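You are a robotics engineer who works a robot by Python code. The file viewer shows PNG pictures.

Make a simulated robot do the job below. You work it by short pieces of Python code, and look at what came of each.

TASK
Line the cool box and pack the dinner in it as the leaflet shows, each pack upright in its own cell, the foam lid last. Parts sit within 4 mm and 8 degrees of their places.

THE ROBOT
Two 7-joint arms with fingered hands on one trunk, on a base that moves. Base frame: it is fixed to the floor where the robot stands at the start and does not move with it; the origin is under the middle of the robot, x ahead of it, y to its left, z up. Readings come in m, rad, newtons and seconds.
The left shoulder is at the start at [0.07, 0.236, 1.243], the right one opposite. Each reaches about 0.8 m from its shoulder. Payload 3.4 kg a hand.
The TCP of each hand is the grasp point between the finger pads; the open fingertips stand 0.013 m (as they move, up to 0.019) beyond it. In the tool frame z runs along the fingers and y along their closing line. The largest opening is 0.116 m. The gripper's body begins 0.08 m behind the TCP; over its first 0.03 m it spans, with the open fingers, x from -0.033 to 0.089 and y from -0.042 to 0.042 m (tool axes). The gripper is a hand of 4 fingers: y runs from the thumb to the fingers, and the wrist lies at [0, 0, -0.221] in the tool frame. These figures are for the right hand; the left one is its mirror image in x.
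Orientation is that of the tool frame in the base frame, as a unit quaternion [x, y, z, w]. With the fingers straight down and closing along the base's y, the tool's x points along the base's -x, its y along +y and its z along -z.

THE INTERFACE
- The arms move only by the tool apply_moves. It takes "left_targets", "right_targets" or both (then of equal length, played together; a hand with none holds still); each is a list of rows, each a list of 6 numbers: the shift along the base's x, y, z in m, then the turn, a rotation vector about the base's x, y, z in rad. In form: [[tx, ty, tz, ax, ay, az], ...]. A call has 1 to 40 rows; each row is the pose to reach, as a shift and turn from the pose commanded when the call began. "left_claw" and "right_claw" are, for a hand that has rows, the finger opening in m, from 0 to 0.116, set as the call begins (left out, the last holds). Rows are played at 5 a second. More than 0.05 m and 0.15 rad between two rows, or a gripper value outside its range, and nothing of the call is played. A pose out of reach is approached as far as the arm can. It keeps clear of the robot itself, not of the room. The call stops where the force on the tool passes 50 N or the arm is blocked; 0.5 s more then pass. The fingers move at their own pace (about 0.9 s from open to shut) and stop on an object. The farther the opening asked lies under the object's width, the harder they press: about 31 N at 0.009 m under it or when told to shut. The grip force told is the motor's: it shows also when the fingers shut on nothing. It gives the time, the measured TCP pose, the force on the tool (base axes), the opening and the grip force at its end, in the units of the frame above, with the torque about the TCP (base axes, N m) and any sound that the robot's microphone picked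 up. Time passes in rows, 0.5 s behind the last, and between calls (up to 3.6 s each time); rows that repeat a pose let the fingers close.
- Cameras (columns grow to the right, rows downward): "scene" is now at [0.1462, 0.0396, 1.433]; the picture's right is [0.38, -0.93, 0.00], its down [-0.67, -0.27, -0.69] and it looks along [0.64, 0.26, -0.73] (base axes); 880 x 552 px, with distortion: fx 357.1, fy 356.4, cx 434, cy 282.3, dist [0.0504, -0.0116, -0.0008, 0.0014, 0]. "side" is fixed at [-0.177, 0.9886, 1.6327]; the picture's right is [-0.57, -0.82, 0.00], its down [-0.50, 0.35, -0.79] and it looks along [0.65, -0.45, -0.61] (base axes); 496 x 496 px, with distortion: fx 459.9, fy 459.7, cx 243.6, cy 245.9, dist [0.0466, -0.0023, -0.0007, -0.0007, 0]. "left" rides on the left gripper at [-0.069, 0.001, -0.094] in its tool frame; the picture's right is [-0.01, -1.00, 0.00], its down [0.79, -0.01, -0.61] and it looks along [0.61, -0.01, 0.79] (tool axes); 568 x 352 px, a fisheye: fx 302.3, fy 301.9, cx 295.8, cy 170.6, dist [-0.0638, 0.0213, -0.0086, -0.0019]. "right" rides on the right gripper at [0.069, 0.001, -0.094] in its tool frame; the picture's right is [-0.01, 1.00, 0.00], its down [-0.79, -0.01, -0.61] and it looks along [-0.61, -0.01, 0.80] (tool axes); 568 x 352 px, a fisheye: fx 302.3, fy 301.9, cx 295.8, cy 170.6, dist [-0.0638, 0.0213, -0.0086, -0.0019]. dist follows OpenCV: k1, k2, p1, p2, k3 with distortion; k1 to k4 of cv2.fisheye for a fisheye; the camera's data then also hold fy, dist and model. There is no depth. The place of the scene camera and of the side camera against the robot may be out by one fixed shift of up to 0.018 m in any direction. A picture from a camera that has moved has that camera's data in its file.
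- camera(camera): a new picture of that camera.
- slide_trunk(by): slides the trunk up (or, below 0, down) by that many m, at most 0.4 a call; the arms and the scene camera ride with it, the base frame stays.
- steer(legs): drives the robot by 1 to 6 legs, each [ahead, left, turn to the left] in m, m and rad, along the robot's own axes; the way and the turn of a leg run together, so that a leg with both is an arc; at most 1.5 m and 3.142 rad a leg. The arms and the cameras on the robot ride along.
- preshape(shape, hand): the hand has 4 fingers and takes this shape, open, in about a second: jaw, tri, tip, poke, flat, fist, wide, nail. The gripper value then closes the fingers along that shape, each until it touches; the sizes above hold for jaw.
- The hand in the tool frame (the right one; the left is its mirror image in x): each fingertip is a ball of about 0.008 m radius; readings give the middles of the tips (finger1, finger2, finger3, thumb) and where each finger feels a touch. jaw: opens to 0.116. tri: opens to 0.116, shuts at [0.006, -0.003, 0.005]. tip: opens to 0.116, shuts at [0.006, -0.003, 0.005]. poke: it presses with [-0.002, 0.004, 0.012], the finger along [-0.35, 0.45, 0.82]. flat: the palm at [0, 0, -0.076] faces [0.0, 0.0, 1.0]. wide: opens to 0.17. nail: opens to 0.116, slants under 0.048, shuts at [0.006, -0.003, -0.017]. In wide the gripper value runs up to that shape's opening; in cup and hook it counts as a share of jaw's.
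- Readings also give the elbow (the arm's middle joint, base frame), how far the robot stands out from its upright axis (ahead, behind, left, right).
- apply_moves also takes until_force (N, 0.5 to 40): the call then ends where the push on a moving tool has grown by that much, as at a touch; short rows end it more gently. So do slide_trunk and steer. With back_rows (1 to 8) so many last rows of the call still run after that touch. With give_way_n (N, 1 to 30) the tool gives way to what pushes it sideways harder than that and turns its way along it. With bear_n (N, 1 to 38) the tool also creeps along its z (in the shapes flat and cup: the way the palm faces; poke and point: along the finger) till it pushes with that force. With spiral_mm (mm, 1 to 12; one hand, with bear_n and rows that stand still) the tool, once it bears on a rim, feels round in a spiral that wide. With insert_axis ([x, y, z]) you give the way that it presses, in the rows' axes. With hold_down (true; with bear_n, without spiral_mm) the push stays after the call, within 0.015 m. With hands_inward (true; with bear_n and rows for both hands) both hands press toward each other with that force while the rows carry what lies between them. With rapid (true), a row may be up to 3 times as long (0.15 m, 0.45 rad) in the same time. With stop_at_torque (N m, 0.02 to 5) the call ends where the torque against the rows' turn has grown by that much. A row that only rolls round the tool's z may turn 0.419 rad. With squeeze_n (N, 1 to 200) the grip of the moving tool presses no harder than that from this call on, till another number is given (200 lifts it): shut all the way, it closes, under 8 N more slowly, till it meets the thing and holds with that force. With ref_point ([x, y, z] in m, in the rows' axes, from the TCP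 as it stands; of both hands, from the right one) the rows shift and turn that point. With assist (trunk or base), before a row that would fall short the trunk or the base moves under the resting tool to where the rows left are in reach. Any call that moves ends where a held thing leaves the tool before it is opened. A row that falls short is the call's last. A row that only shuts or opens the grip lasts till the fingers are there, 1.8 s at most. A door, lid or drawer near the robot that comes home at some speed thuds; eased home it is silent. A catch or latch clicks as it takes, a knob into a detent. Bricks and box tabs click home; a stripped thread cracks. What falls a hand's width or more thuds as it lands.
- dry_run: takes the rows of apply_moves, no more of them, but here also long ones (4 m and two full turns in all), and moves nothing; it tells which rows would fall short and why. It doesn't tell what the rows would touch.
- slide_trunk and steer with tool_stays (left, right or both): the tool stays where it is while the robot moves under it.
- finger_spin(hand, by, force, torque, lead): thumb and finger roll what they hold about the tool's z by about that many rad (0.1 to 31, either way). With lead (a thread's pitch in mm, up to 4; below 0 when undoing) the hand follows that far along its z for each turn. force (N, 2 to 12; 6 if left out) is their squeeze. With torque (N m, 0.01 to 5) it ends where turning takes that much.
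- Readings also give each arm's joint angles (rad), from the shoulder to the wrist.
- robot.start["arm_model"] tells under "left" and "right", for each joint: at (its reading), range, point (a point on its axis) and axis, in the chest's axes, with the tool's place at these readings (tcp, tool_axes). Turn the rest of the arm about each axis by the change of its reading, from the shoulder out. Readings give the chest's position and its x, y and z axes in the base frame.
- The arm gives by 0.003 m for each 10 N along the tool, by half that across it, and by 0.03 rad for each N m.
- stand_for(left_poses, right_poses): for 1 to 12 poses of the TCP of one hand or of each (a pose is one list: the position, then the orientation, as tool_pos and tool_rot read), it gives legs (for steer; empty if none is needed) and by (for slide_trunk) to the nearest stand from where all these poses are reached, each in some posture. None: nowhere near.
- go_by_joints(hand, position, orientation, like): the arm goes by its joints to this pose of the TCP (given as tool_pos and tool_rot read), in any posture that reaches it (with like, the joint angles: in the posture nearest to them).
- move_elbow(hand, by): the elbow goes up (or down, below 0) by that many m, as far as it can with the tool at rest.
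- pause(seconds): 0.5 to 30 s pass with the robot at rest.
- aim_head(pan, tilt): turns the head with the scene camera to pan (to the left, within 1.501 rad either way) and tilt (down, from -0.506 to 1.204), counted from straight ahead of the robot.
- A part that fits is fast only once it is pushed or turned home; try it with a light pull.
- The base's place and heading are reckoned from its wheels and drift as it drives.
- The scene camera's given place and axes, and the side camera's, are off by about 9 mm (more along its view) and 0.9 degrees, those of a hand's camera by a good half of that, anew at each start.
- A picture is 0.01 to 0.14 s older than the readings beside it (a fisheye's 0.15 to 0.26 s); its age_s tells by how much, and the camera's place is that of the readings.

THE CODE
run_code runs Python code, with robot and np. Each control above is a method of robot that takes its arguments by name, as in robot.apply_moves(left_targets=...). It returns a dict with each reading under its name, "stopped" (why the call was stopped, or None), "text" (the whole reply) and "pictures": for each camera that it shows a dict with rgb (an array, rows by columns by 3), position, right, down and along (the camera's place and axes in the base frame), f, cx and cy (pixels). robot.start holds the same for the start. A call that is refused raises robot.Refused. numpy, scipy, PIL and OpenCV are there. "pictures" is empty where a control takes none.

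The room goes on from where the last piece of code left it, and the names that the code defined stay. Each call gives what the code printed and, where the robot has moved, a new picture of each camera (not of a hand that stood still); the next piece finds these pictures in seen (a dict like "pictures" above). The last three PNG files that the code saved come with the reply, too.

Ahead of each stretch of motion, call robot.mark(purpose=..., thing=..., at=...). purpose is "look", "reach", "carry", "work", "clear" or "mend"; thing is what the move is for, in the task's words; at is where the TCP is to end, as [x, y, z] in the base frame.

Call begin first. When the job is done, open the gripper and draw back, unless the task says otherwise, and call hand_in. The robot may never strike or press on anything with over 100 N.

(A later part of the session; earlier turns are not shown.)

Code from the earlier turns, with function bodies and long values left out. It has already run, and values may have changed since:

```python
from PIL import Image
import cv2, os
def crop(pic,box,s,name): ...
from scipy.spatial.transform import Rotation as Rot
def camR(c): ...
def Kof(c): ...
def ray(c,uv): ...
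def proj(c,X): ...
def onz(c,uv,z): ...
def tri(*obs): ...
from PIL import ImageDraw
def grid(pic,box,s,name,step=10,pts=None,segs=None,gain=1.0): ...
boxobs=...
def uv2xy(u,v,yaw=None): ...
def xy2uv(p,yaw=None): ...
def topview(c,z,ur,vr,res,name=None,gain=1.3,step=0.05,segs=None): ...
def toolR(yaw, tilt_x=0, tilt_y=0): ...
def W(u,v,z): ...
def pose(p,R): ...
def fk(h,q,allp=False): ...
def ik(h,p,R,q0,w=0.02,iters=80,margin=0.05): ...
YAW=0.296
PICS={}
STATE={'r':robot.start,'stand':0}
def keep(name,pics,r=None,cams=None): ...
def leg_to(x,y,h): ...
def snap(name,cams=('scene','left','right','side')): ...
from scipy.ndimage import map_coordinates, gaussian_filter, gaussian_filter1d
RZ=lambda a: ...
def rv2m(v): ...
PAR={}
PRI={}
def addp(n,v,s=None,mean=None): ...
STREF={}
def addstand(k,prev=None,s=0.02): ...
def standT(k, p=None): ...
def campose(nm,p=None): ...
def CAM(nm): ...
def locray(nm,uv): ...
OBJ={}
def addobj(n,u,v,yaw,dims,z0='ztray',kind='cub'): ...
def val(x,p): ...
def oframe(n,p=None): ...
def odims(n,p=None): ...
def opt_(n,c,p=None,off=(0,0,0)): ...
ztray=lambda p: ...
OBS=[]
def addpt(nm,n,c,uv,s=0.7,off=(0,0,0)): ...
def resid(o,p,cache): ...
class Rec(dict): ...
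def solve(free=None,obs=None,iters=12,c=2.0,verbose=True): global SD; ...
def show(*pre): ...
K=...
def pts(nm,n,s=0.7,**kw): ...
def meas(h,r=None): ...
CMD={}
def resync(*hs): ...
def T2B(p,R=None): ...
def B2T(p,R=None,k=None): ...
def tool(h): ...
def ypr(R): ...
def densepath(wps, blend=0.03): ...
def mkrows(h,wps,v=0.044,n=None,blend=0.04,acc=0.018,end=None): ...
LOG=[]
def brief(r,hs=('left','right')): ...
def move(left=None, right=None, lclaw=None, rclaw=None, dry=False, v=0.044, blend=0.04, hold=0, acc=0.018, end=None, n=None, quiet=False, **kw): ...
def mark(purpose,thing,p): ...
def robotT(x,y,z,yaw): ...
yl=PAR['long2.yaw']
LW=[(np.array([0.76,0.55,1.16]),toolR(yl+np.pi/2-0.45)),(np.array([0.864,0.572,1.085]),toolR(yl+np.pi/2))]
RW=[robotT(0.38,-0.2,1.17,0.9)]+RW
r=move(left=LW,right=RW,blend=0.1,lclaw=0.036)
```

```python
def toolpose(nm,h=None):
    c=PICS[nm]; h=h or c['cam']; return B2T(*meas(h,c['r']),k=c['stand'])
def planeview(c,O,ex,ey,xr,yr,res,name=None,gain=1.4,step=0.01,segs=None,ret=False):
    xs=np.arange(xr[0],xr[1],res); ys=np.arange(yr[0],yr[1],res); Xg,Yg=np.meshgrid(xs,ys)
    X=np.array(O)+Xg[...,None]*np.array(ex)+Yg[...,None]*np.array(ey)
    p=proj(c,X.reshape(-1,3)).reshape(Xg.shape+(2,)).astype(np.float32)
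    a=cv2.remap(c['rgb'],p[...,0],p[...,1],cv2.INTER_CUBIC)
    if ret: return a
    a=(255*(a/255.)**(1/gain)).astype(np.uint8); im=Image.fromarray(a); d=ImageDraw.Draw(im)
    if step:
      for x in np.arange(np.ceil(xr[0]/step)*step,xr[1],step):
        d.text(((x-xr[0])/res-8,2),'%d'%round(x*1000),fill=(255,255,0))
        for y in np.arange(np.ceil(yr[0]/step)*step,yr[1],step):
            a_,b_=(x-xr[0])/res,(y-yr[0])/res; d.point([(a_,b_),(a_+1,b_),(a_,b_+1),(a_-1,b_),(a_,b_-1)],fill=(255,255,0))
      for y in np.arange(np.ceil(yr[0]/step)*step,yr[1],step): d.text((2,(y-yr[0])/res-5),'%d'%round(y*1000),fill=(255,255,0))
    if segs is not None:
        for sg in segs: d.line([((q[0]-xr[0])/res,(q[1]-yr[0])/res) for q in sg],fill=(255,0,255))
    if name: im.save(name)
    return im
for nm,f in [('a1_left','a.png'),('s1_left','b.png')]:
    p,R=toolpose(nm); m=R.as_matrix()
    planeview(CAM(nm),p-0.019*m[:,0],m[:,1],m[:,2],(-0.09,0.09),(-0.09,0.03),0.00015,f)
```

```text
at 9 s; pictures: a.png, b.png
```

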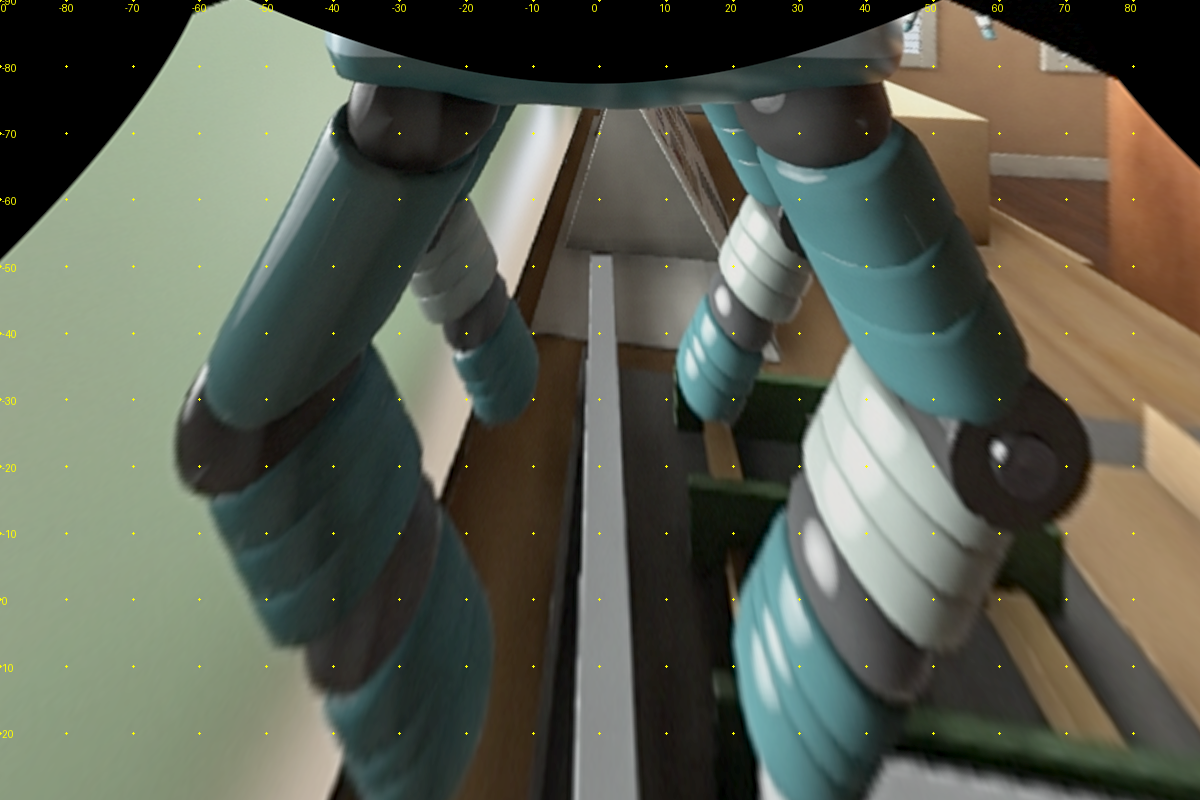

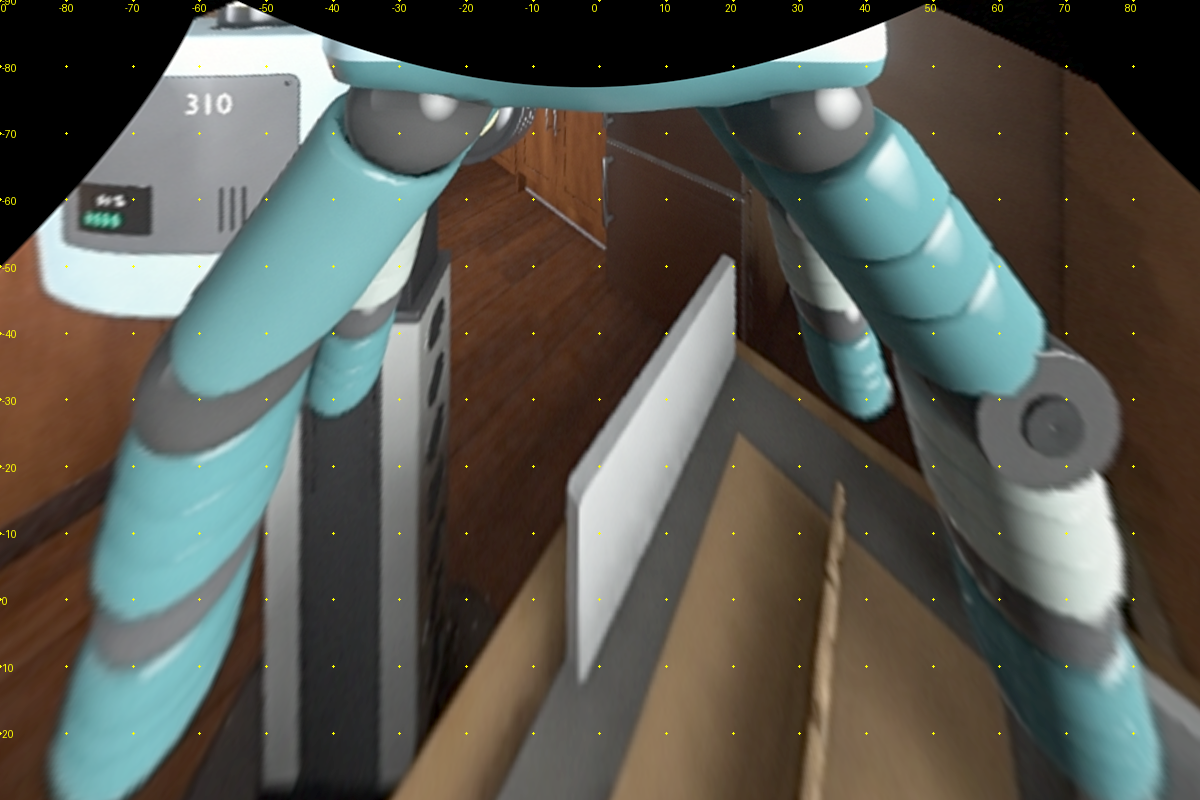

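```python
GONE={}  # obj -> function(picname) True if the object is not there
def present(n,nm):
    c=PICS[nm]['r']['clock']; o=OBJ[n]; return o.get('t0',-1)<=c<=o.get('t1',1e9)
def capsules(nm):
    c=PICS[nm]; r=c['r']; out=[]
    for h in('left','right'):
        p,R=toolpose(nm,h); m=R.as_matrix(); own=(c['cam']==h)
        for t in r[h+'_fingertips']:
            t=np.array(t); sy=np.sign(t[1]); b=np.array([np.sign(t[0])*0.019,sy*0.03,-0.074]); d=t-b; L=np.linalg.norm(d)
            k=b+d*0.5+np.array([0,sy,0])*np.sqrt(max(0.046**2-(L/2)**2,0.006**2))
            out+=[(p+m@b,p+m@k,0.0135),(p+m@k,p+m@t,0.0115),(p+m@k,p+m@(k+1e-4),0.0155)]
        if not own:
            sx=1 if h=='right' else -1
            out+=[(p+m@[0,0,-0.1],p+m@[0,0,-0.23],0.056),(p+m@[sx*0.07,0,-0.1],p+m@[sx*0.04,0,-0.13],0.03)]
            el=B2T(r[h+'_elbow'],k=c['stand']); sh=B2T(np.array(r['chest position'])+np.array(r['chest axes']).T@[0.068,0.236*(-sx),0],k=c['stand'])
            out+=[(p+m@[0,0,-0.221],el,0.055),(el,sh,0.068)]
    return out
def visible(nm,X,skip=(),caps=True):
    c=CAM(nm); C=c['position']; D=X-C; L=np.linalg.norm(D,axis=1); d=D/L[:,None]
    uv=proj(c,X); Hh,Ww=c['rgb'].shape[:2]
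    ok=(uv[:,0]>4)&(uv[:,0]<Ww-5)&(uv[:,1]>4)&(uv[:,1]<Hh-5)&(d@c['along']>0.3)
    if c['model']=='fisheye': ok&=(np.hypot(uv[:,0]-c['cx'],uv[:,1]-c['cy'])<290)&(uv[:,1]<318)
    if caps:
        for a,b,rr in capsules(nm):
            for t in np.linspace(0,1,max(2,int(np.linalg.norm(b-a)/rr*3))):
                q=a+(b-a)*t-C; s=d@q; ok&=~((np.linalg.norm(q-s[:,None]*d,axis=1)<rr)&(s>0)&(s<L+0.3*rr))
    for n,o in OBJ.items():
        if not present(n,nm) or o.get('ghost'): continue
        R,t=oframe(n); dm=odims(n); parts=[(np.array([-dm[0]/2,-dm[1]/2,0]),np.array([dm[0]/2,dm[1]/2,dm[2]]))]
        if o['kind']=='cyl': parts=[(parts[0][0]*[.85,.85,1],parts[0][1]*[.85,.85,1])]
        if o.get('hollow'):
            lo,hi=parts[0]; w=PAR['wall']; parts=[]
            for ax in(0,1):
                h2=hi.copy(); h2[ax]=lo[ax]+w; l2=lo.copy(); l2[ax]=hi[ax]-w; parts+=[(lo,h2),(l2,hi)]
        c0=(C-t)@R; dl=d@R; dl=np.where(np.abs(dl)<1e-9,1e-9,dl)
        for lo,hi in parts:
            if n in skip: continue
            g=0.0015 if not o.get('hollow') else 0.001
            t1=(lo-g-c0)/dl; t2=(hi+g-c0)/dl; tn=np.minimum(t1,t2).max(1); tf=np.maximum(t1,t2).min(1)
            ok&=~((tn<tf)&(tn>0)&(tn<L-0.008))
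    return ok,uv
def lin(nm):
    c=PICS[nm]
    if 'lin' not in c: c['lin']=(c['rgb']/255.)**1.5
    return c['lin']
def profiles(nm,uv,nrm,win,tang=None):
    I=lin(nm); s=np.arange(-win-3,win+3.01,0.25); out=0
    for a in(-1,0,1):
        q=uv[:,None,:]+s[None,:,None]*nrm[:,None,:]+a*np.c_[-nrm[:,1],nrm[:,0]][:,None,:]
        out=out+np.stack([map_coordinates(I[...,k],[q[...,1],q[...,0]],order=1,mode='nearest') for k in range(3)],-1)/3
    return s,out
def locate(nm,uv,nrm,win,mode='step',thr=0.012):
    s,pr=profiles(nm,uv,nrm,win)
    if mode=='step':
        g=gaussian_filter1d(pr,2.0,axis=1,order=1)*4; m=np.linalg.norm(g,axis=2)/np.sqrt(3)
    else:
        g=-gaussian_filter1d(pr,4.0,axis=1,order=2)*16; m=g.mean(2)*(1 if mode=='ridge' else -1)
    rel=thr*np.sqrt(pr.mean((1,2))/0.2+0.1)
    off=np.full(len(uv),np.nan); stg=np.zeros(len(uv))
    for i in range(len(uv)):
        a=m[i]; j=np.where((a[1:-1]>a[:-2])&(a[1:-1]>=a[2:])&(np.abs(s[1:-1])<=win)&(a[1:-1]>rel[i]))[0]+1
        if len(j)==0: continue
        j=j[np.argmax(a[j]*np.exp(-0.5*(s[j]/(0.8*win))**2))]
        off[i]=s[j]+0.25*0.5*(a[j-1]-a[j+1])/(a[j-1]-2*a[j]+a[j+1]); stg[i]=a[j]
    return off,stg
def findedge(nm,n,c1,c2,win=2.5,mode='step',off=(0,0,0),off2=None,trim=0.007,tr=(0,1),s0=0.3,add=True,skip=(),caps=True,thr=0.012):
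    off2=off if off2 is None else off2
    A=opt_(n,c1,None,off); B=opt_(n,c2,None,off2); Ln=np.linalg.norm(B-A); c=CAM(nm)
    t=np.linspace(max(tr[0],trim/Ln),min(tr[1],1-trim/Ln),200); X=A+(B-A)*t[:,None]
    ok,uv=visible(nm,X,skip=(n,)+tuple(skip) if not OBJ[n].get('hollow') else skip,caps=caps)
    if ok.sum()<3: return
    tg=np.gradient(uv,axis=0); ds=np.linalg.norm(tg,axis=1); tg/=ds[:,None]+1e-12; cs=np.cumsum(ds*ok)
    sel=ok&np.r_[True,np.diff(np.floor(cs/2.0))>0]
    if sel.sum()<4: return
    uv=uv[sel]; nr=np.c_[-tg[sel,1],tg[sel,0]]; x=cs[sel]
    o,stg=locate(nm,uv,nr,win,mode,thr); g=~np.isnan(o)
    if g.sum()<max(4,0.4*len(o)): return
    best=None; idx=np.where(g)[0]; rs=np.random.RandomState(0)
    for _ in range(60):
        i,j=rs.choice(idx,2,replace=False); k=(o[j]-o[i])/(x[j]-x[i]+1e-9)
        if abs(k)>0.08: continue
        inl=g&(np.abs(np.nan_to_num(o)-o[i]-k*(x-x[i]))<0.45)
        if best is None or inl.sum()>best.sum(): best=inl
    if best is None or best.sum()<max(4,0.45*len(o)): return
    q=(uv+nr*np.nan_to_num(o)[:,None])[best]
    # thin to at most 6 averaged points
    ch=[a for a in np.array_split(np.arange(len(q)),min(6,len(q)//2))]
    dd=locray(nm,q); d=np.array([dd[a].mean(0) for a in ch]); d/=np.linalg.norm(d,axis=1)[:,None]
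    ob=dict(t='edge',pic=nm,obj=n,c=c1,c2=c2,off=off,off2=off2,d=d,s=s0*np.sqrt(len(d)/2)*(1.6 if len(q)<8 else 1),uv=q,auto=True)
    if add: OBS.append(ob)
    return ob
def cubedges(nm,n,win=2.5,bottom=False,vert=True,top=True,minw=3.0,**kw):
    R,t=oframe(n); d=odims(n); c=CAM(nm); cl=(c['position']-t)@R; o=OBJ[n]
    vis={(0,s):s*cl[0]>d[0]/2 for s in(-1,1)}; vis.update({(1,s):s*cl[1]>d[1]/2 for s in(-1,1)}); vt=cl[2]>d[2]
    def pxd(c1,c2,c3):
        # image distance from the middle of edge c1-c2 to the parallel edge through c3
        a,b,e=[opt_(n,x)-c['position'] for x in(c1,c2,c3)]; nn=np.cross(a,b); nn/=np.linalg.norm(nn); e=e+(b-a)/2
        return abs(e@nn)/np.linalg.norm(e)*c['f']
    def cc(ax,s,tt,z): return (s,tt,z) if ax==0 else (tt,s,z)
    for ax in(0,1):
        if d[1-ax]<0.02: continue
        w=pxd(cc(ax,1,-1,1),cc(ax,1,1,1),cc(ax,-1,-1,1))
        if top and vt and w<minw and d[ax]<0.006 and not o.get('noridge'): findedge(nm,n,cc(ax,0,-1,1),cc(ax,0,1,1),win,'ridge',s0=0.45,**kw)
        for s in(-1,1):
            hh=pxd(cc(ax,s,-1,1),cc(ax,s,1,1),cc(ax,s,-1,0))
            if top and vt and w>=minw and (not vis[(ax,s)] or hh>=minw or hh<0.5): findedge(nm,n,cc(ax,s,-1,1),cc(ax,s,1,1),min(win,w*0.45,hh*0.45 if vis[(ax,s)] and hh>=minw else 9),**kw)
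            if bottom and vis[(ax,s)] and hh>=minw: findedge(nm,n,cc(ax,s,-1,0),cc(ax,s,1,0),min(win,hh*0.45),s0=0.6,**kw)
    if vert and d[2]>0.02:
        for a in(-1,1):
            for b in(-1,1):
                if not(vis[(0,a)] or vis[(1,b)]): continue
                ws=[pxd((a,b,0),(a,b,1),(a,-b,0))]*int(vis[(0,a)])+[pxd((a,b,0),(a,b,1),(-a,b,0))]*int(vis[(1,b)])
                if min(ws)<minw: continue
                findedge(nm,n,(a,b,0),(a,b,1),min(win,0.45*min(ws)),**kw)
OBJ['box']['hollow']=True; OBJ['trL']['ghost']=True; OBJ['shelf']['noridge']=True
def boxedges(nm,n='box',win=2.5):
    R,t=oframe(n); d=odims(n); c=CAM(nm); cl=(c['position']-t)@R; w=PAR['wall']
    for ax in(0,1):
        for s in(-1,1):
            c1,c2=((s,-1,1),(s,1,1)) if ax==0 else ((-1,s,1),(1,s,1)); e=np.zeros(3); e[ax]=-s
            a,b=opt_(n,c1)-c['position'],opt_(n,c2)-c['position']; nn=np.cross(a,b); nn/=np.linalg.norm(nn)
            wp=abs((R@e)@nn)*w/np.linalg.norm((a+b)/2)*c['f']
            if wp<3.2: findedge(nm,n,c1,c2,win,'ridge',off=tuple(e*w/2),s0=0.35)
            else:
                findedge(nm,n,c1,c2,min(win,.45*wp)); findedge(nm,n,c1,c2,min(win,.45*wp),off=tuple(e*w))
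    for a in(-1,1):
        for b in(-1,1):
            if a*cl[0]>d[0]/2+0.02 or b*cl[1]>d[1]/2+0.02: findedge(nm,n,(a,b,0),(a,b,1),win,s0=0.4)
addp('tip.r',0.008,0.0005)
def tipobs(nm,win=4,guess=None):
    c=PICS[nm]; h=c['cam']; p,R=toolpose(nm); m=R.as_matrix()
    for t in c['r'][h+'_fingertips']:
        t=np.array(t); cm=CAM(nm); X=p+m@t; u0=proj(cm,X)+(guess if guess is not None else 0); dist=np.linalg.norm(X-cm['position'])
        if not visible(nm,X[None],skip=list(OBJ),caps=False)[0][0]: continue
        sy=np.sign(t[1]); b=np.array([t[0],sy*0.03,-0.074]); d=t-b; k=b+d*0.5+np.array([0,sy,0])*np.sqrt(max(0.046**2-(np.linalg.norm(d)/2)**2,0.006**2))
        ax=proj(cm,X)-proj(cm,p+m@k); a0=np.arctan2(ax[1],ax[0]); an=a0+np.linspace(-1.15,1.15,16)
        nr=np.c_[np.cos(an),np.sin(an)]
        dc=ray(cm,proj(cm,X)); rr=[]
        for v_ in nr:
            d1=ray(cm,proj(cm,X)+v_*10); rr.append(10*np.arcsin(PAR['tip.r']/dist)/np.arccos(d1@dc))
        uv=u0+nr*np.array(rr)[:,None]; o,stg=locate(nm,uv,nr,win); g=~np.isnan(o)
        if g.sum()<8: continue
        q=(uv+nr*np.nan_to_num(o)[:,None])[g]; dd=locray(nm,q); Xb=meas(h,c['r'])[0]+meas(h,c['r'])[1].apply(t)
        R0=c['R']; xc=(Xb-c['position'])@R0
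        def fn(p_,R_,t_,dd=dd,xc=xc,h=h):
            x=(xc-[p_[f'{h}.t{a}'] for a in 'xyz'])@rv2m([p_[f'{h}.r{a}'] for a in 'xyz']); L=np.linalg.norm(x)
            return np.arccos(np.clip(dd@x/L,-1,1))-np.arcsin(p_['tip.r']/L)
        OBS.append(dict(t='fn',pic=nm,obj='tip',fn=fn,s=3.5,uv=q,auto=True))
def overlay(nm,name,box=None,s=2.5,objs=None,gain=1.4,obs=True):
    c=CAM(nm); a=(255*(c['rgb']/255.)**(1/gain)).astype(np.uint8); box=box or (0,0,a.shape[1],a.shape[0])
    im=Image.fromarray(a).crop(box); im=im.resize((int(im.width*s),int(im.height*s)),Image.BICUBIC); d=ImageDraw.Draw(im)
    f=lambda q:[((u-box[0]+.5)*s,(v-box[1]+.5)*s) for u,v in q]
    for n in (objs if objs is not None else OBJ):
        if objs is None and not present(n,nm): continue
        E=[]
        if OBJ[n]['kind']=='cyl':
            an=np.linspace(0,2*np.pi,40)
            for z in(0,1): E.append(np.array([opt_(n,(np.cos(x),np.sin(x),z)) for x in an]))
        else:
            cs=[(-1,-1),(-1,1),(1,1),(1,-1)]
            for i in range(4):
                for c1,c2 in[(cs[i]+(1,),cs[i-1]+(1,)),(cs[i]+(0,),cs[i-1]+(0,)),(cs[i]+(0,),cs[i]+(1,))]:
                    A,B=opt_(n,c1),opt_(n,c2); E.append(A+(B-A)*np.linspace(0,1,40)[:,None])
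        for X in E:
            ok=((X-c['position'])@c['along'])/np.linalg.norm(X-c['position'],axis=1)>0.3
            q=f(proj(c,X))
            for i in range(0,len(q)-1,2):
                if ok[i] and ok[i+1]: d.line(q[i:i+2],fill=(255,0,255))
    if obs:
      for o in OBS:
        if o['pic']==nm and 'uv' in o:
            for x,y in f(np.reshape(o['uv'],(-1,2))): d.ellipse([x-1,y-1,x+1,y+1],fill=(0,255,0))
    im.save(name)
tipobs('a1_left',4,np.array([-10,-10])); tipobs('s1_left',5,np.array([-10,-10]))
addpt('a1_left','long2',(-1,-1,1),(284,236),2); addpt('a1_left','long2',(1,-1,1),(299,236),2)
addpt('a1_left','short2',(-1,1,1),(37,87),2.5); addpt('a1_left','short2',(1,1,1),(234,77),2.5);addpt('a1_left','short1',(-1,-1,1),(30,46),2.5); addpt('a1_left','short1',(1,-1,1),(235,19.5),2.5)
addpt('a1_left','rib',(0,-1,1),(59,168),2)
solve(); show('left.','tip.','long2')
overlay('a1_left','a.png'); overlay('s1_left','b.png'); overlay('s1_right','c.png')
```

```text
a1_left 48 rms 1.74 med 1.06 | s0_right 18 rms 0.31 med 0.12 | s0_scene 69 rms 0.34 med 0.18 | s0_side 93 rms 0.51 med 0.17 | s1_left 74 rms 2.21 med 0.42 | s1_scene 102 rms 0.32 med 0.17 | 
left.: tx=0.0067(0.7) rx=0.0035(3.4) ty=0.0042(0.7) ry=0.0027(4.1) tz=0.0030(1.0) rz=-0.0018(3.4)
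tip.: r=0.0083(0.4)
long2: .u=0.8637(3.3) .v=0.5767(3.2) .yaw=0.1298(10.7)
at 9 s; pictures: a.png, b.png, c.png
```

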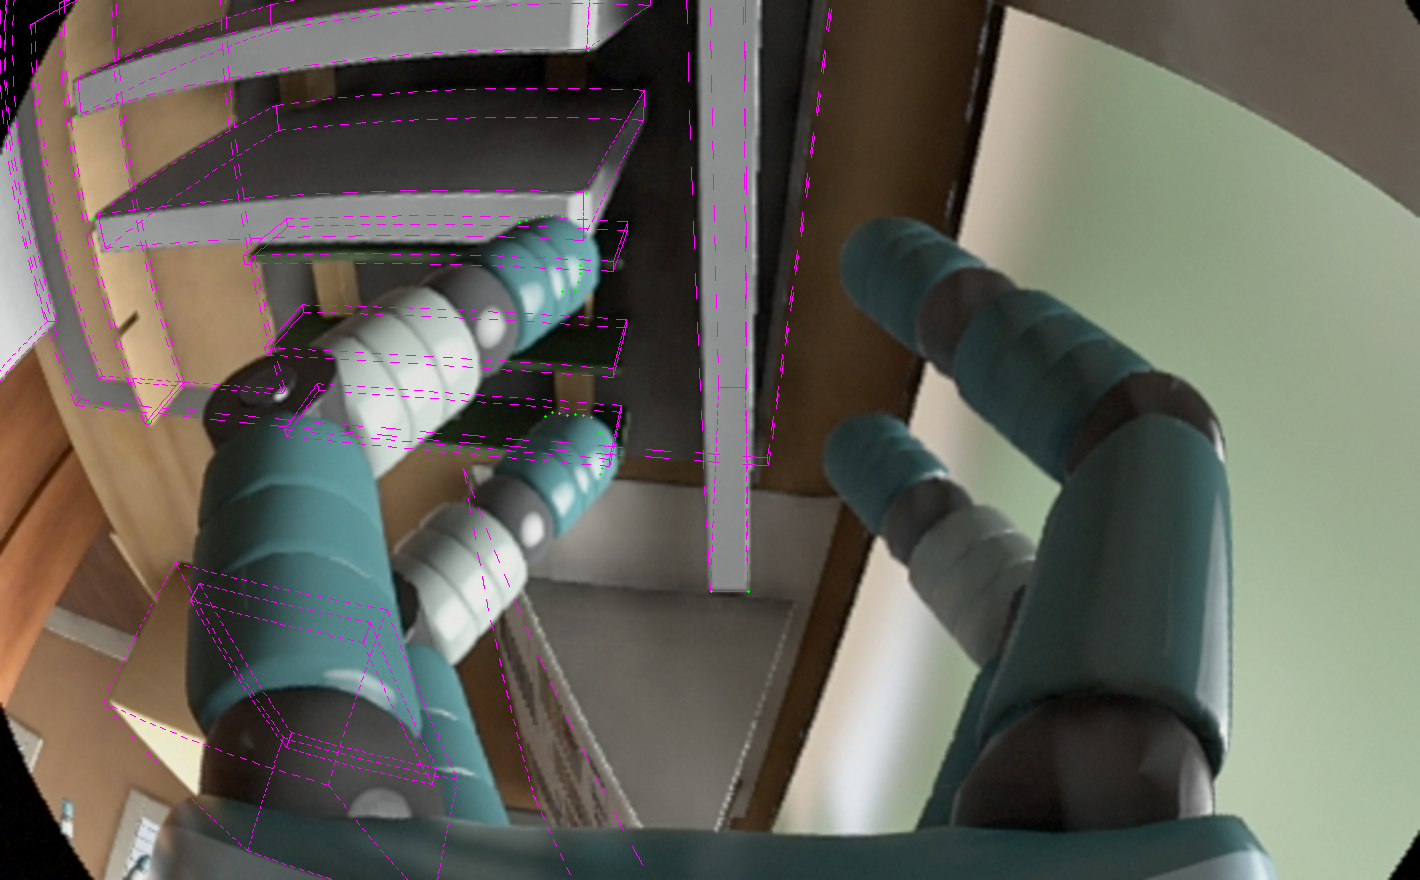

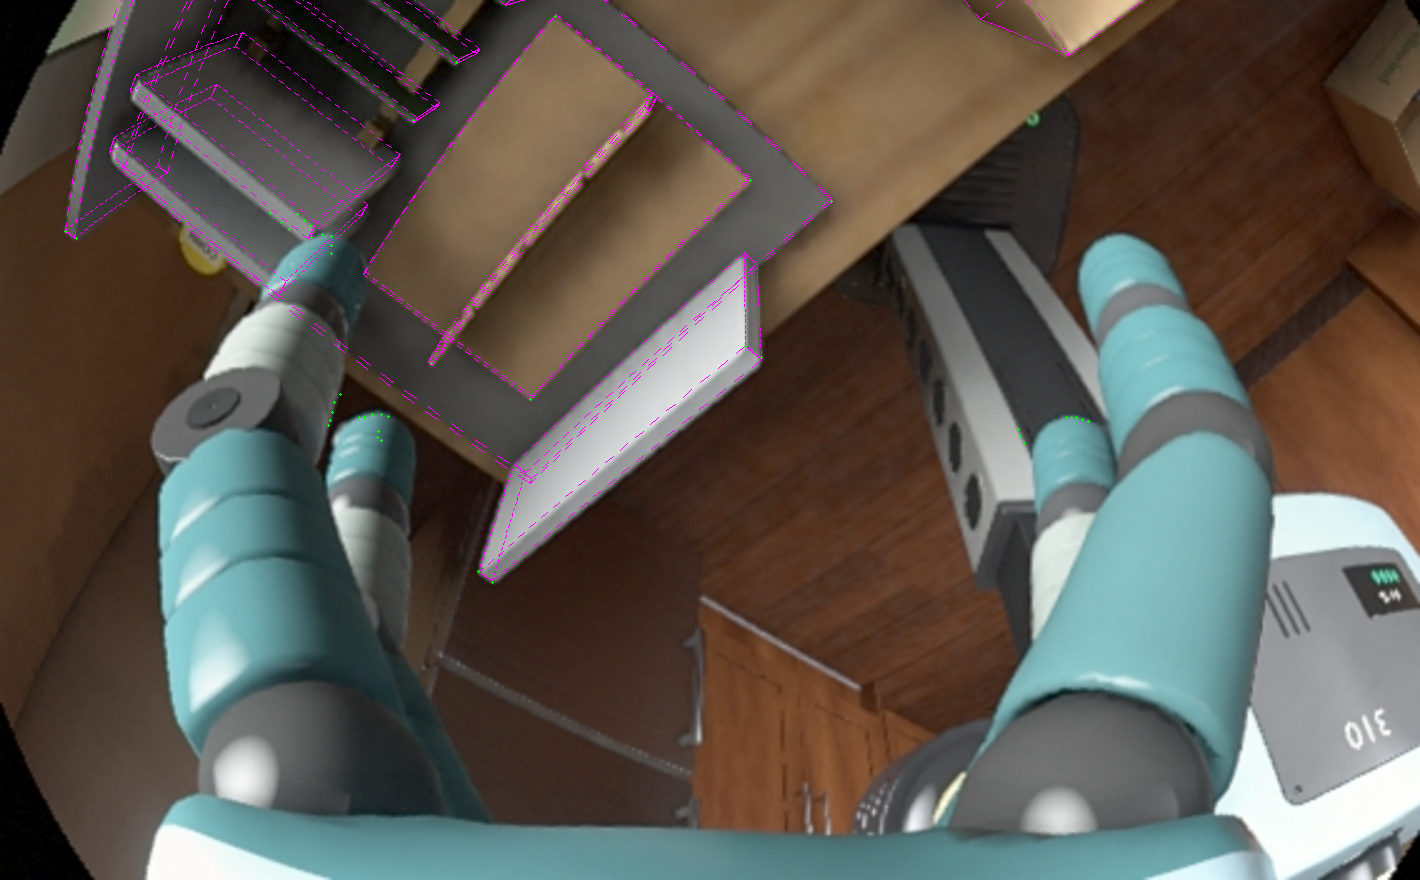

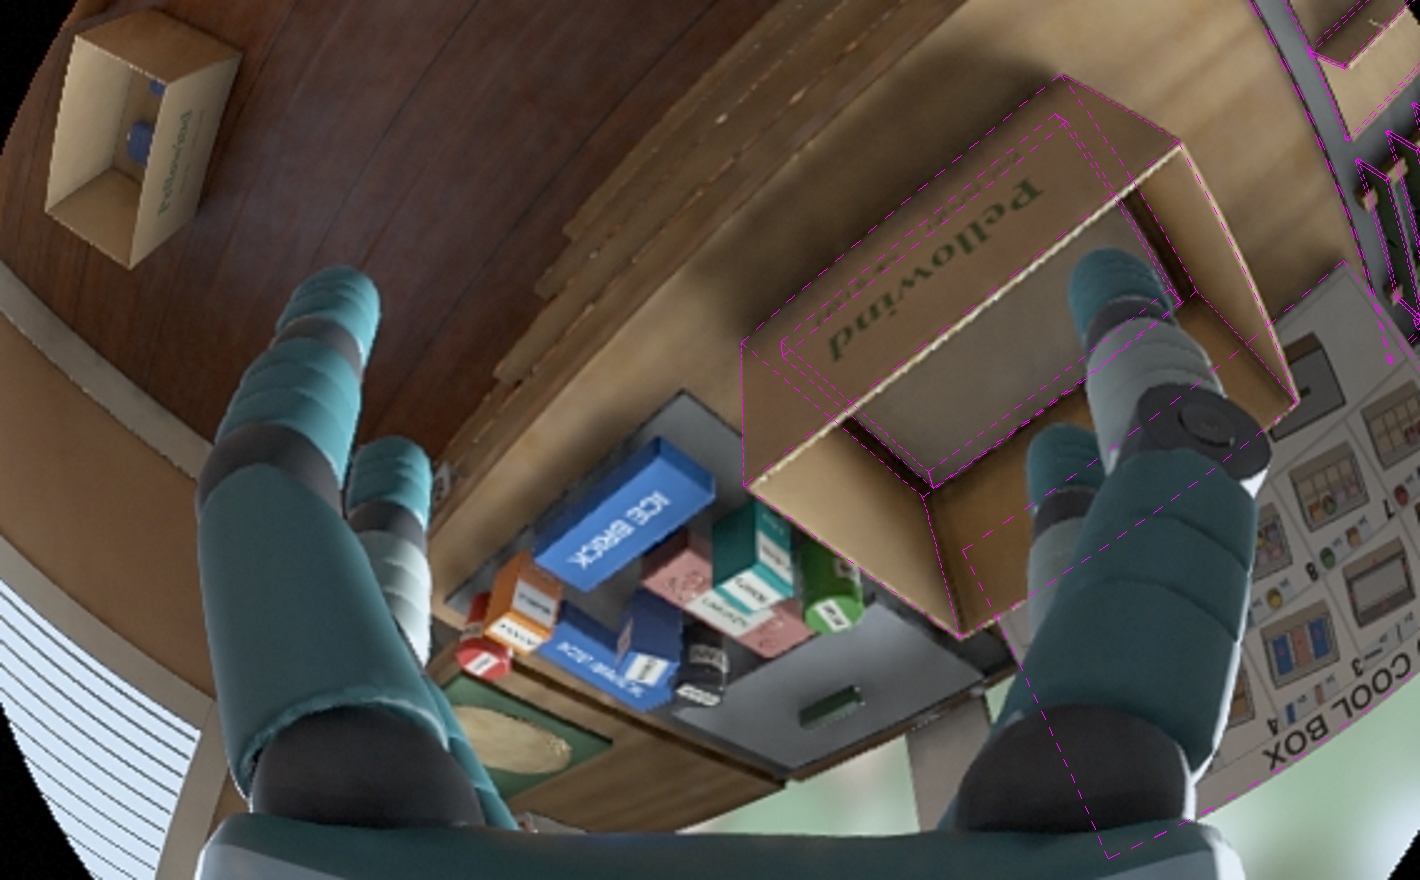

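```python
OBS[:]=[o for o in OBS if o['obj']!='tip']
solve(verbose=False)
def autoedges(nm,objs=None,win=2.5):
    objs=objs or [n for n in OBJ if present(n,nm)]
    OBS[:]=[o for o in OBS if not(o.get('auto') and o['pic']==nm and o['obj'] in objs)]
    for n in objs:
        o=OBJ[n]
        if o.get('noedge'): continue
        if o.get('hollow'): boxedges(nm,n,win)
        elif n=='leaf':
            findedge(nm,n,(0,-1,1),(0,1,1),win,s0=0.8)
        elif n=='trL': pass
        elif o['kind']=='cyl': cyledges(nm,n,win)
        else: cubedges(nm,n,win,vert=(n not in('floor',)) ,**o.get('kw',{}))
USE=['s0_scene','s0_side','s0_right','s1_scene','s1_left','s1_right','a1_left','a1_scene']
for it,w in enumerate([3.5,2.0]):
    for nm in USE: autoedges(nm,win=w)
    solve()
show('scene.','side.','left.','right.','shift.','st1.','zt','dtray','box.','wall','fl.','lin.','long','short','sh.','shelf','rib','div','lf','leaf')
def tipshow(nm,name):
    c=PICS[nm]; h=c['cam']; p,R=toolpose(nm); m=R.as_matrix(); cm=CAM(nm); segs=[]
    for t in c['r'][h+'_fingertips']:
        X=p+m@np.array(t); d=X-cm['position']; d/=np.linalg.norm(d); a=np.cross(d,[0,0.3,1]); a/=np.linalg.norm(a); b=np.cross(d,a)
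        an=np.linspace(0,2*np.pi,40); segs.append(proj(cm,X+0.008*(np.cos(an)[:,None]*a+np.sin(an)[:,None]*b)))
    grid(c,(100,60,500,240),3.5,name,step=20,segs=segs,gain=1.4)
tipshow('a1_left','a.png'); tipshow('s1_right','b.png'); overlay('a1_scene','c.png',(0,200,300,552),4)
```

```text
a1_left 141 rms 0.61 med 0.19 | a1_scene 183 rms 0.35 med 0.09 | s0_right 62 rms 0.35 med 0.16 | s0_scene 195 rms 0.34 med 0.10 | s0_side 293 rms 0.46 med 0.19 | s1_left 173 rms 0.63 med 0.20 | s1_right 68 rms 0.28 med 0.11 | s1_scene 286 rms 0.32 med 0.10 | 
a1_left 150 rms 0.63 med 0.19 | a1_scene 183 rms 0.17 med 0.09 | s0_right 65 rms 0.33 med 0.14 | s0_scene 205 rms 0.33 med 0.12 | s0_side 292 rms 0.42 med 0.18 | s1_left 174 rms 0.62 med 0.21 | s1_right 64 rms 0.24 med 0.10 | s1_scene 288 rms 0.31 med 0.10 | 
scene.: tx=-0.0002(1.8) rx=-0.0050(1.0) ty=-0.0004(4.0) ry=0.0039(2.5) tz=0.0006(4.2) rz=-0.0039(2.6)
side.: tx=-0.0015(2.6) rx=-0.0024(1.7) ty=0.0013(4.7) ry=-0.0016(3.0) tz=0.0030(3.7) rz=-0.0007(2.4)
left.: tx=0.0031(0.7) rx=-0.0058(1.1) ty=0.0012(1.8) ry=0.0009(2.5) tz=0.0019(2.2) rz=-0.0021(2.9)
right.: tx=0.0049(1.4) rx=-0.0031(1.8) ty=0.0003(2.3) ry=0.0119(2.4) tz=-0.0010(2.5) rz=0.0093(2.9)
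shift.: x=0.0110(0.8) y=-0.0061(1.0) z=-0.0019(5.7)
st1.: x=-0.0040(0.9) y=0.0035(1.0) h=-0.0032(0.8)
zt: =0.8988(3.0)
dtray: =0.0074(1.1)
box.: W=0.1978(0.6) L=0.2671(0.7) H=0.1353(0.9) u=0.5731(1.3) v=0.1106(1.0) yaw=0.0047(3.7)
wall: =0.0030(nan)
fl.: W=0.1578(1.3) L=0.2283(0.8) H=0.0162(1.0)
lin.: t=0.0119(0.1) H=0.1189(0.9)
long: .L=0.2587(0.8) 1.u=0.4474(0.8) 1.v=0.5880(0.6) 1.yaw=0.0039(3.9) 2.u=0.8579(1.3) 2.v=0.5778(1.6) 2.yaw=0.1158(4.1)
short: .L=0.1621(0.5) 1.u=0.7449(1.1) 1.v=0.6152(1.2) 1.yaw=0.0273(3.9) 2.u=0.7458(1.0) 2.v=0.5702(1.2) 2.yaw=0.0260(3.9)
sh.: W=0.1589(0.6) L=0.2290(0.7) t=0.0044(0.8)
shelf: .u=0.5652(0.8) .v=0.5368(0.7) .yaw=0.0262(4.0)
rib: .H=0.0346(0.5) .t=0.0041(0.7)
div: .L=0.1581(1.3) .H=0.0383(0.9) .t=0.0037(0.2) 1.u=0.7476(1.4) 1.v=0.5205(1.2) 1.yaw=0.0287(6.0) 2.u=0.7492(1.4) 2.v=0.4755(1.2) 2.yaw=0.0306(5.4) 3.u=0.7485(1.3) 3.v=0.4308(1.2) 3.yaw=0.0256(6.3)
lf: .L=0.4161(2.6) .H=0.2999(2.0) .z=0.9020(3.9)
leaf: .u=0.7454(3.2) .v=0.1743(2.0) .yaw=-0.0011(8.1) .rx=-0.0000(0.1) .ry=0.5174(13.8)
at 9 s; pictures: a.png, b.png, c.png
```

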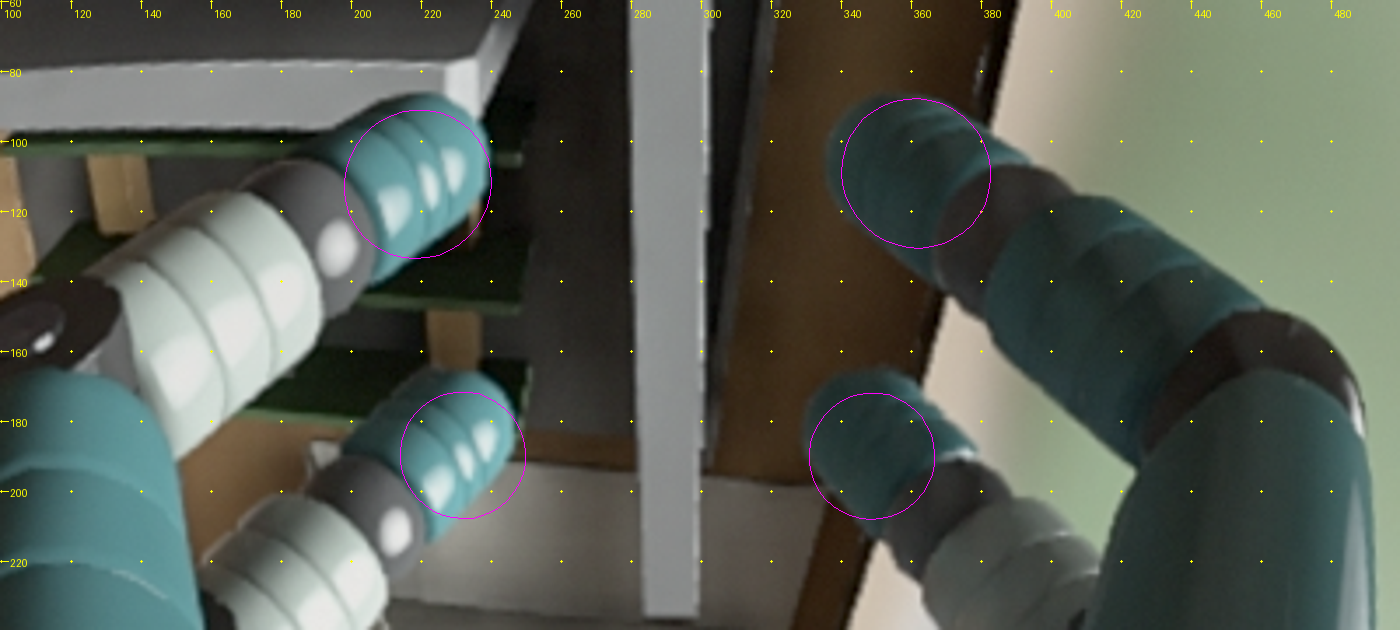

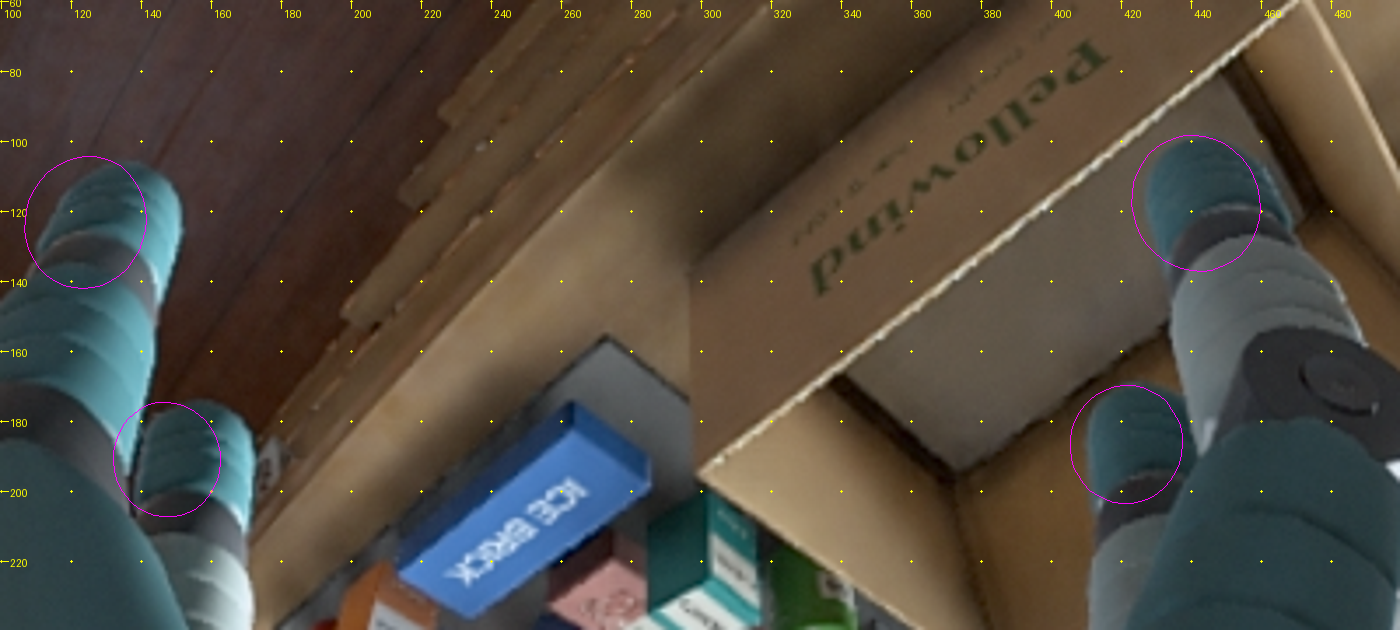

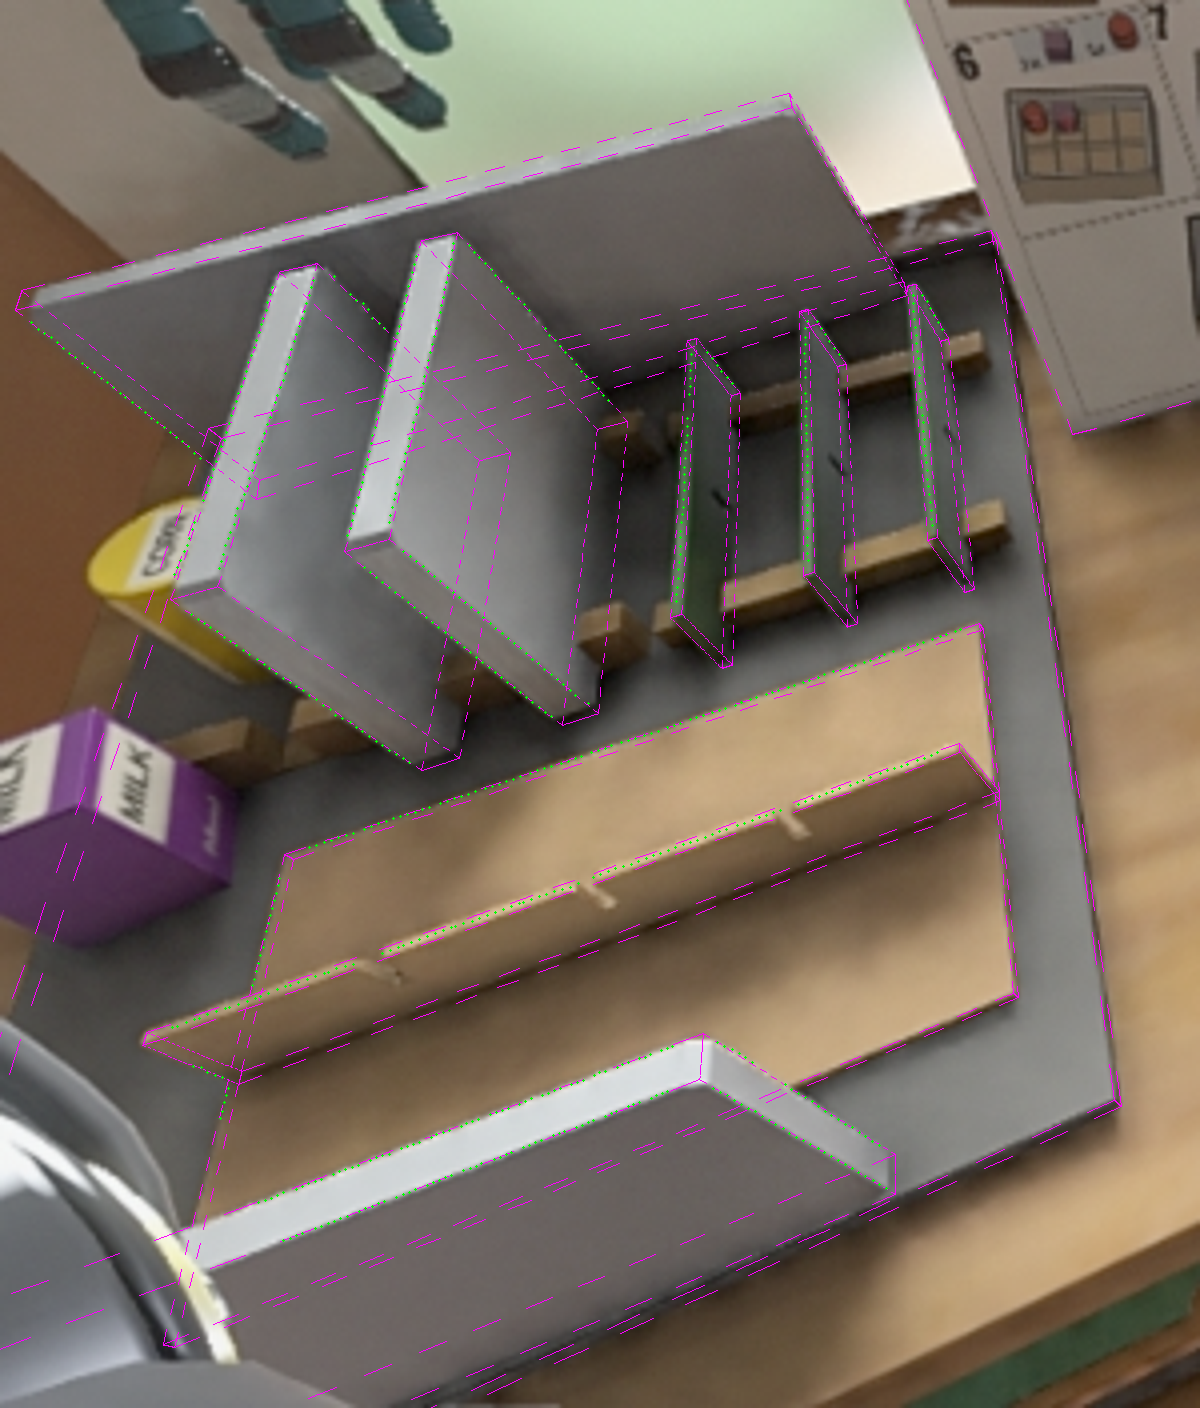

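```python
# the picked corners of the liners are chamfered: weaken them
for o in OBS:
    if o['t']=='pt': o['s']=max(o['s'],3.0 if o['obj'][:4] in('long','shor') else 1.2)
tipobs('a1_left',2.5,np.array([-2,-5])); tipobs('s1_right',3,np.array([7,-1]))
solve(verbose=False)
for k in range(2):
    OBS[:]=[o for o in OBS if o['obj']!='tip']
    for nm in ['a1_left','s0_left','s1_left','s0_right','s1_right','a1_right']: tipobs(nm,2.5)
    for nm in USE: autoedges(nm,win=2.0)
    solve(verbose=k==1)
show('scene.','left.','right.','shift.','st1.','zt','dtray','box.','fl.','lin.','long','short','tip')
tipshow('a1_left','a.png'); tipshow('a1_right','b.png')
print(tool('left')[0],ypr(tool('left')[1]))
```

```text
a1_left 207 rms 0.85 med 0.28 | a1_right 63 rms 1.21 med 1.08 | a1_scene 181 rms 0.17 med 0.08 | s0_left 63 rms 1.05 med 0.71 | s0_right 120 rms 0.99 med 0.39 | s0_scene 205 rms 0.34 med 0.12 | s0_side 292 rms 0.43 med 0.16 | s1_left 199 rms 0.75 med 0.23 | s1_right 130 rms 0.64 med 0.26 | s1_scene 288 rms 0.32 med 0.11 | 
scene.: tx=0.0013(1.2) rx=-0.0051(1.1) ty=0.0011(3.8) ry=0.0063(1.0) tz=-0.0024(4.0) rz=-0.0010(0.9)
left.: tx=0.0044(0.3) rx=-0.0044(0.9) ty=0.0035(0.3) ry=-0.0010(1.0) tz=0.0000(0.5) rz=0.0008(0.9)
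right.: tx=0.0016(0.3) rx=-0.0019(1.5) ty=0.0011(0.4) ry=0.0103(1.2) tz=-0.0041(0.4) rz=0.0125(1.0)
shift.: x=0.0112(0.8) y=-0.0058(1.0) z=0.0003(5.4)
st1.: x=-0.0021(0.5) y=0.0037(0.7) h=-0.0033(0.8)
zt: =0.9005(1.4)
dtray: =0.0069(1.3)
box.: W=0.1989(0.4) L=0.2686(0.3) H=0.1349(1.2) u=0.5730(0.6) v=0.1082(0.4) yaw=0.0010(1.5)
fl.: W=0.1584(1.4) L=0.2294(0.6) H=0.0152(1.4)
lin.: t=0.0120(0.1) H=0.1193(0.9)
long: .L=0.2604(0.6) 1.u=0.4484(0.6) 1.v=0.5888(0.5) 1.yaw=0.0010(1.9) 2.u=0.8609(0.7) 2.v=0.5765(0.8) 2.yaw=0.1133(2.3)
short: .L=0.1629(0.3) 1.u=0.7474(0.7) 1.v=0.6147(0.5) 1.yaw=0.0231(1.9) 2.u=0.7482(0.6) 2.v=0.5694(0.5) 2.yaw=0.0215(2.0)
tip: .r=0.0081(0.2)
[0.8616 0.5697 1.0849] [ 1.6801 -0.0034 -0.0054]
at 9 s; pictures: a.png, b.png
```

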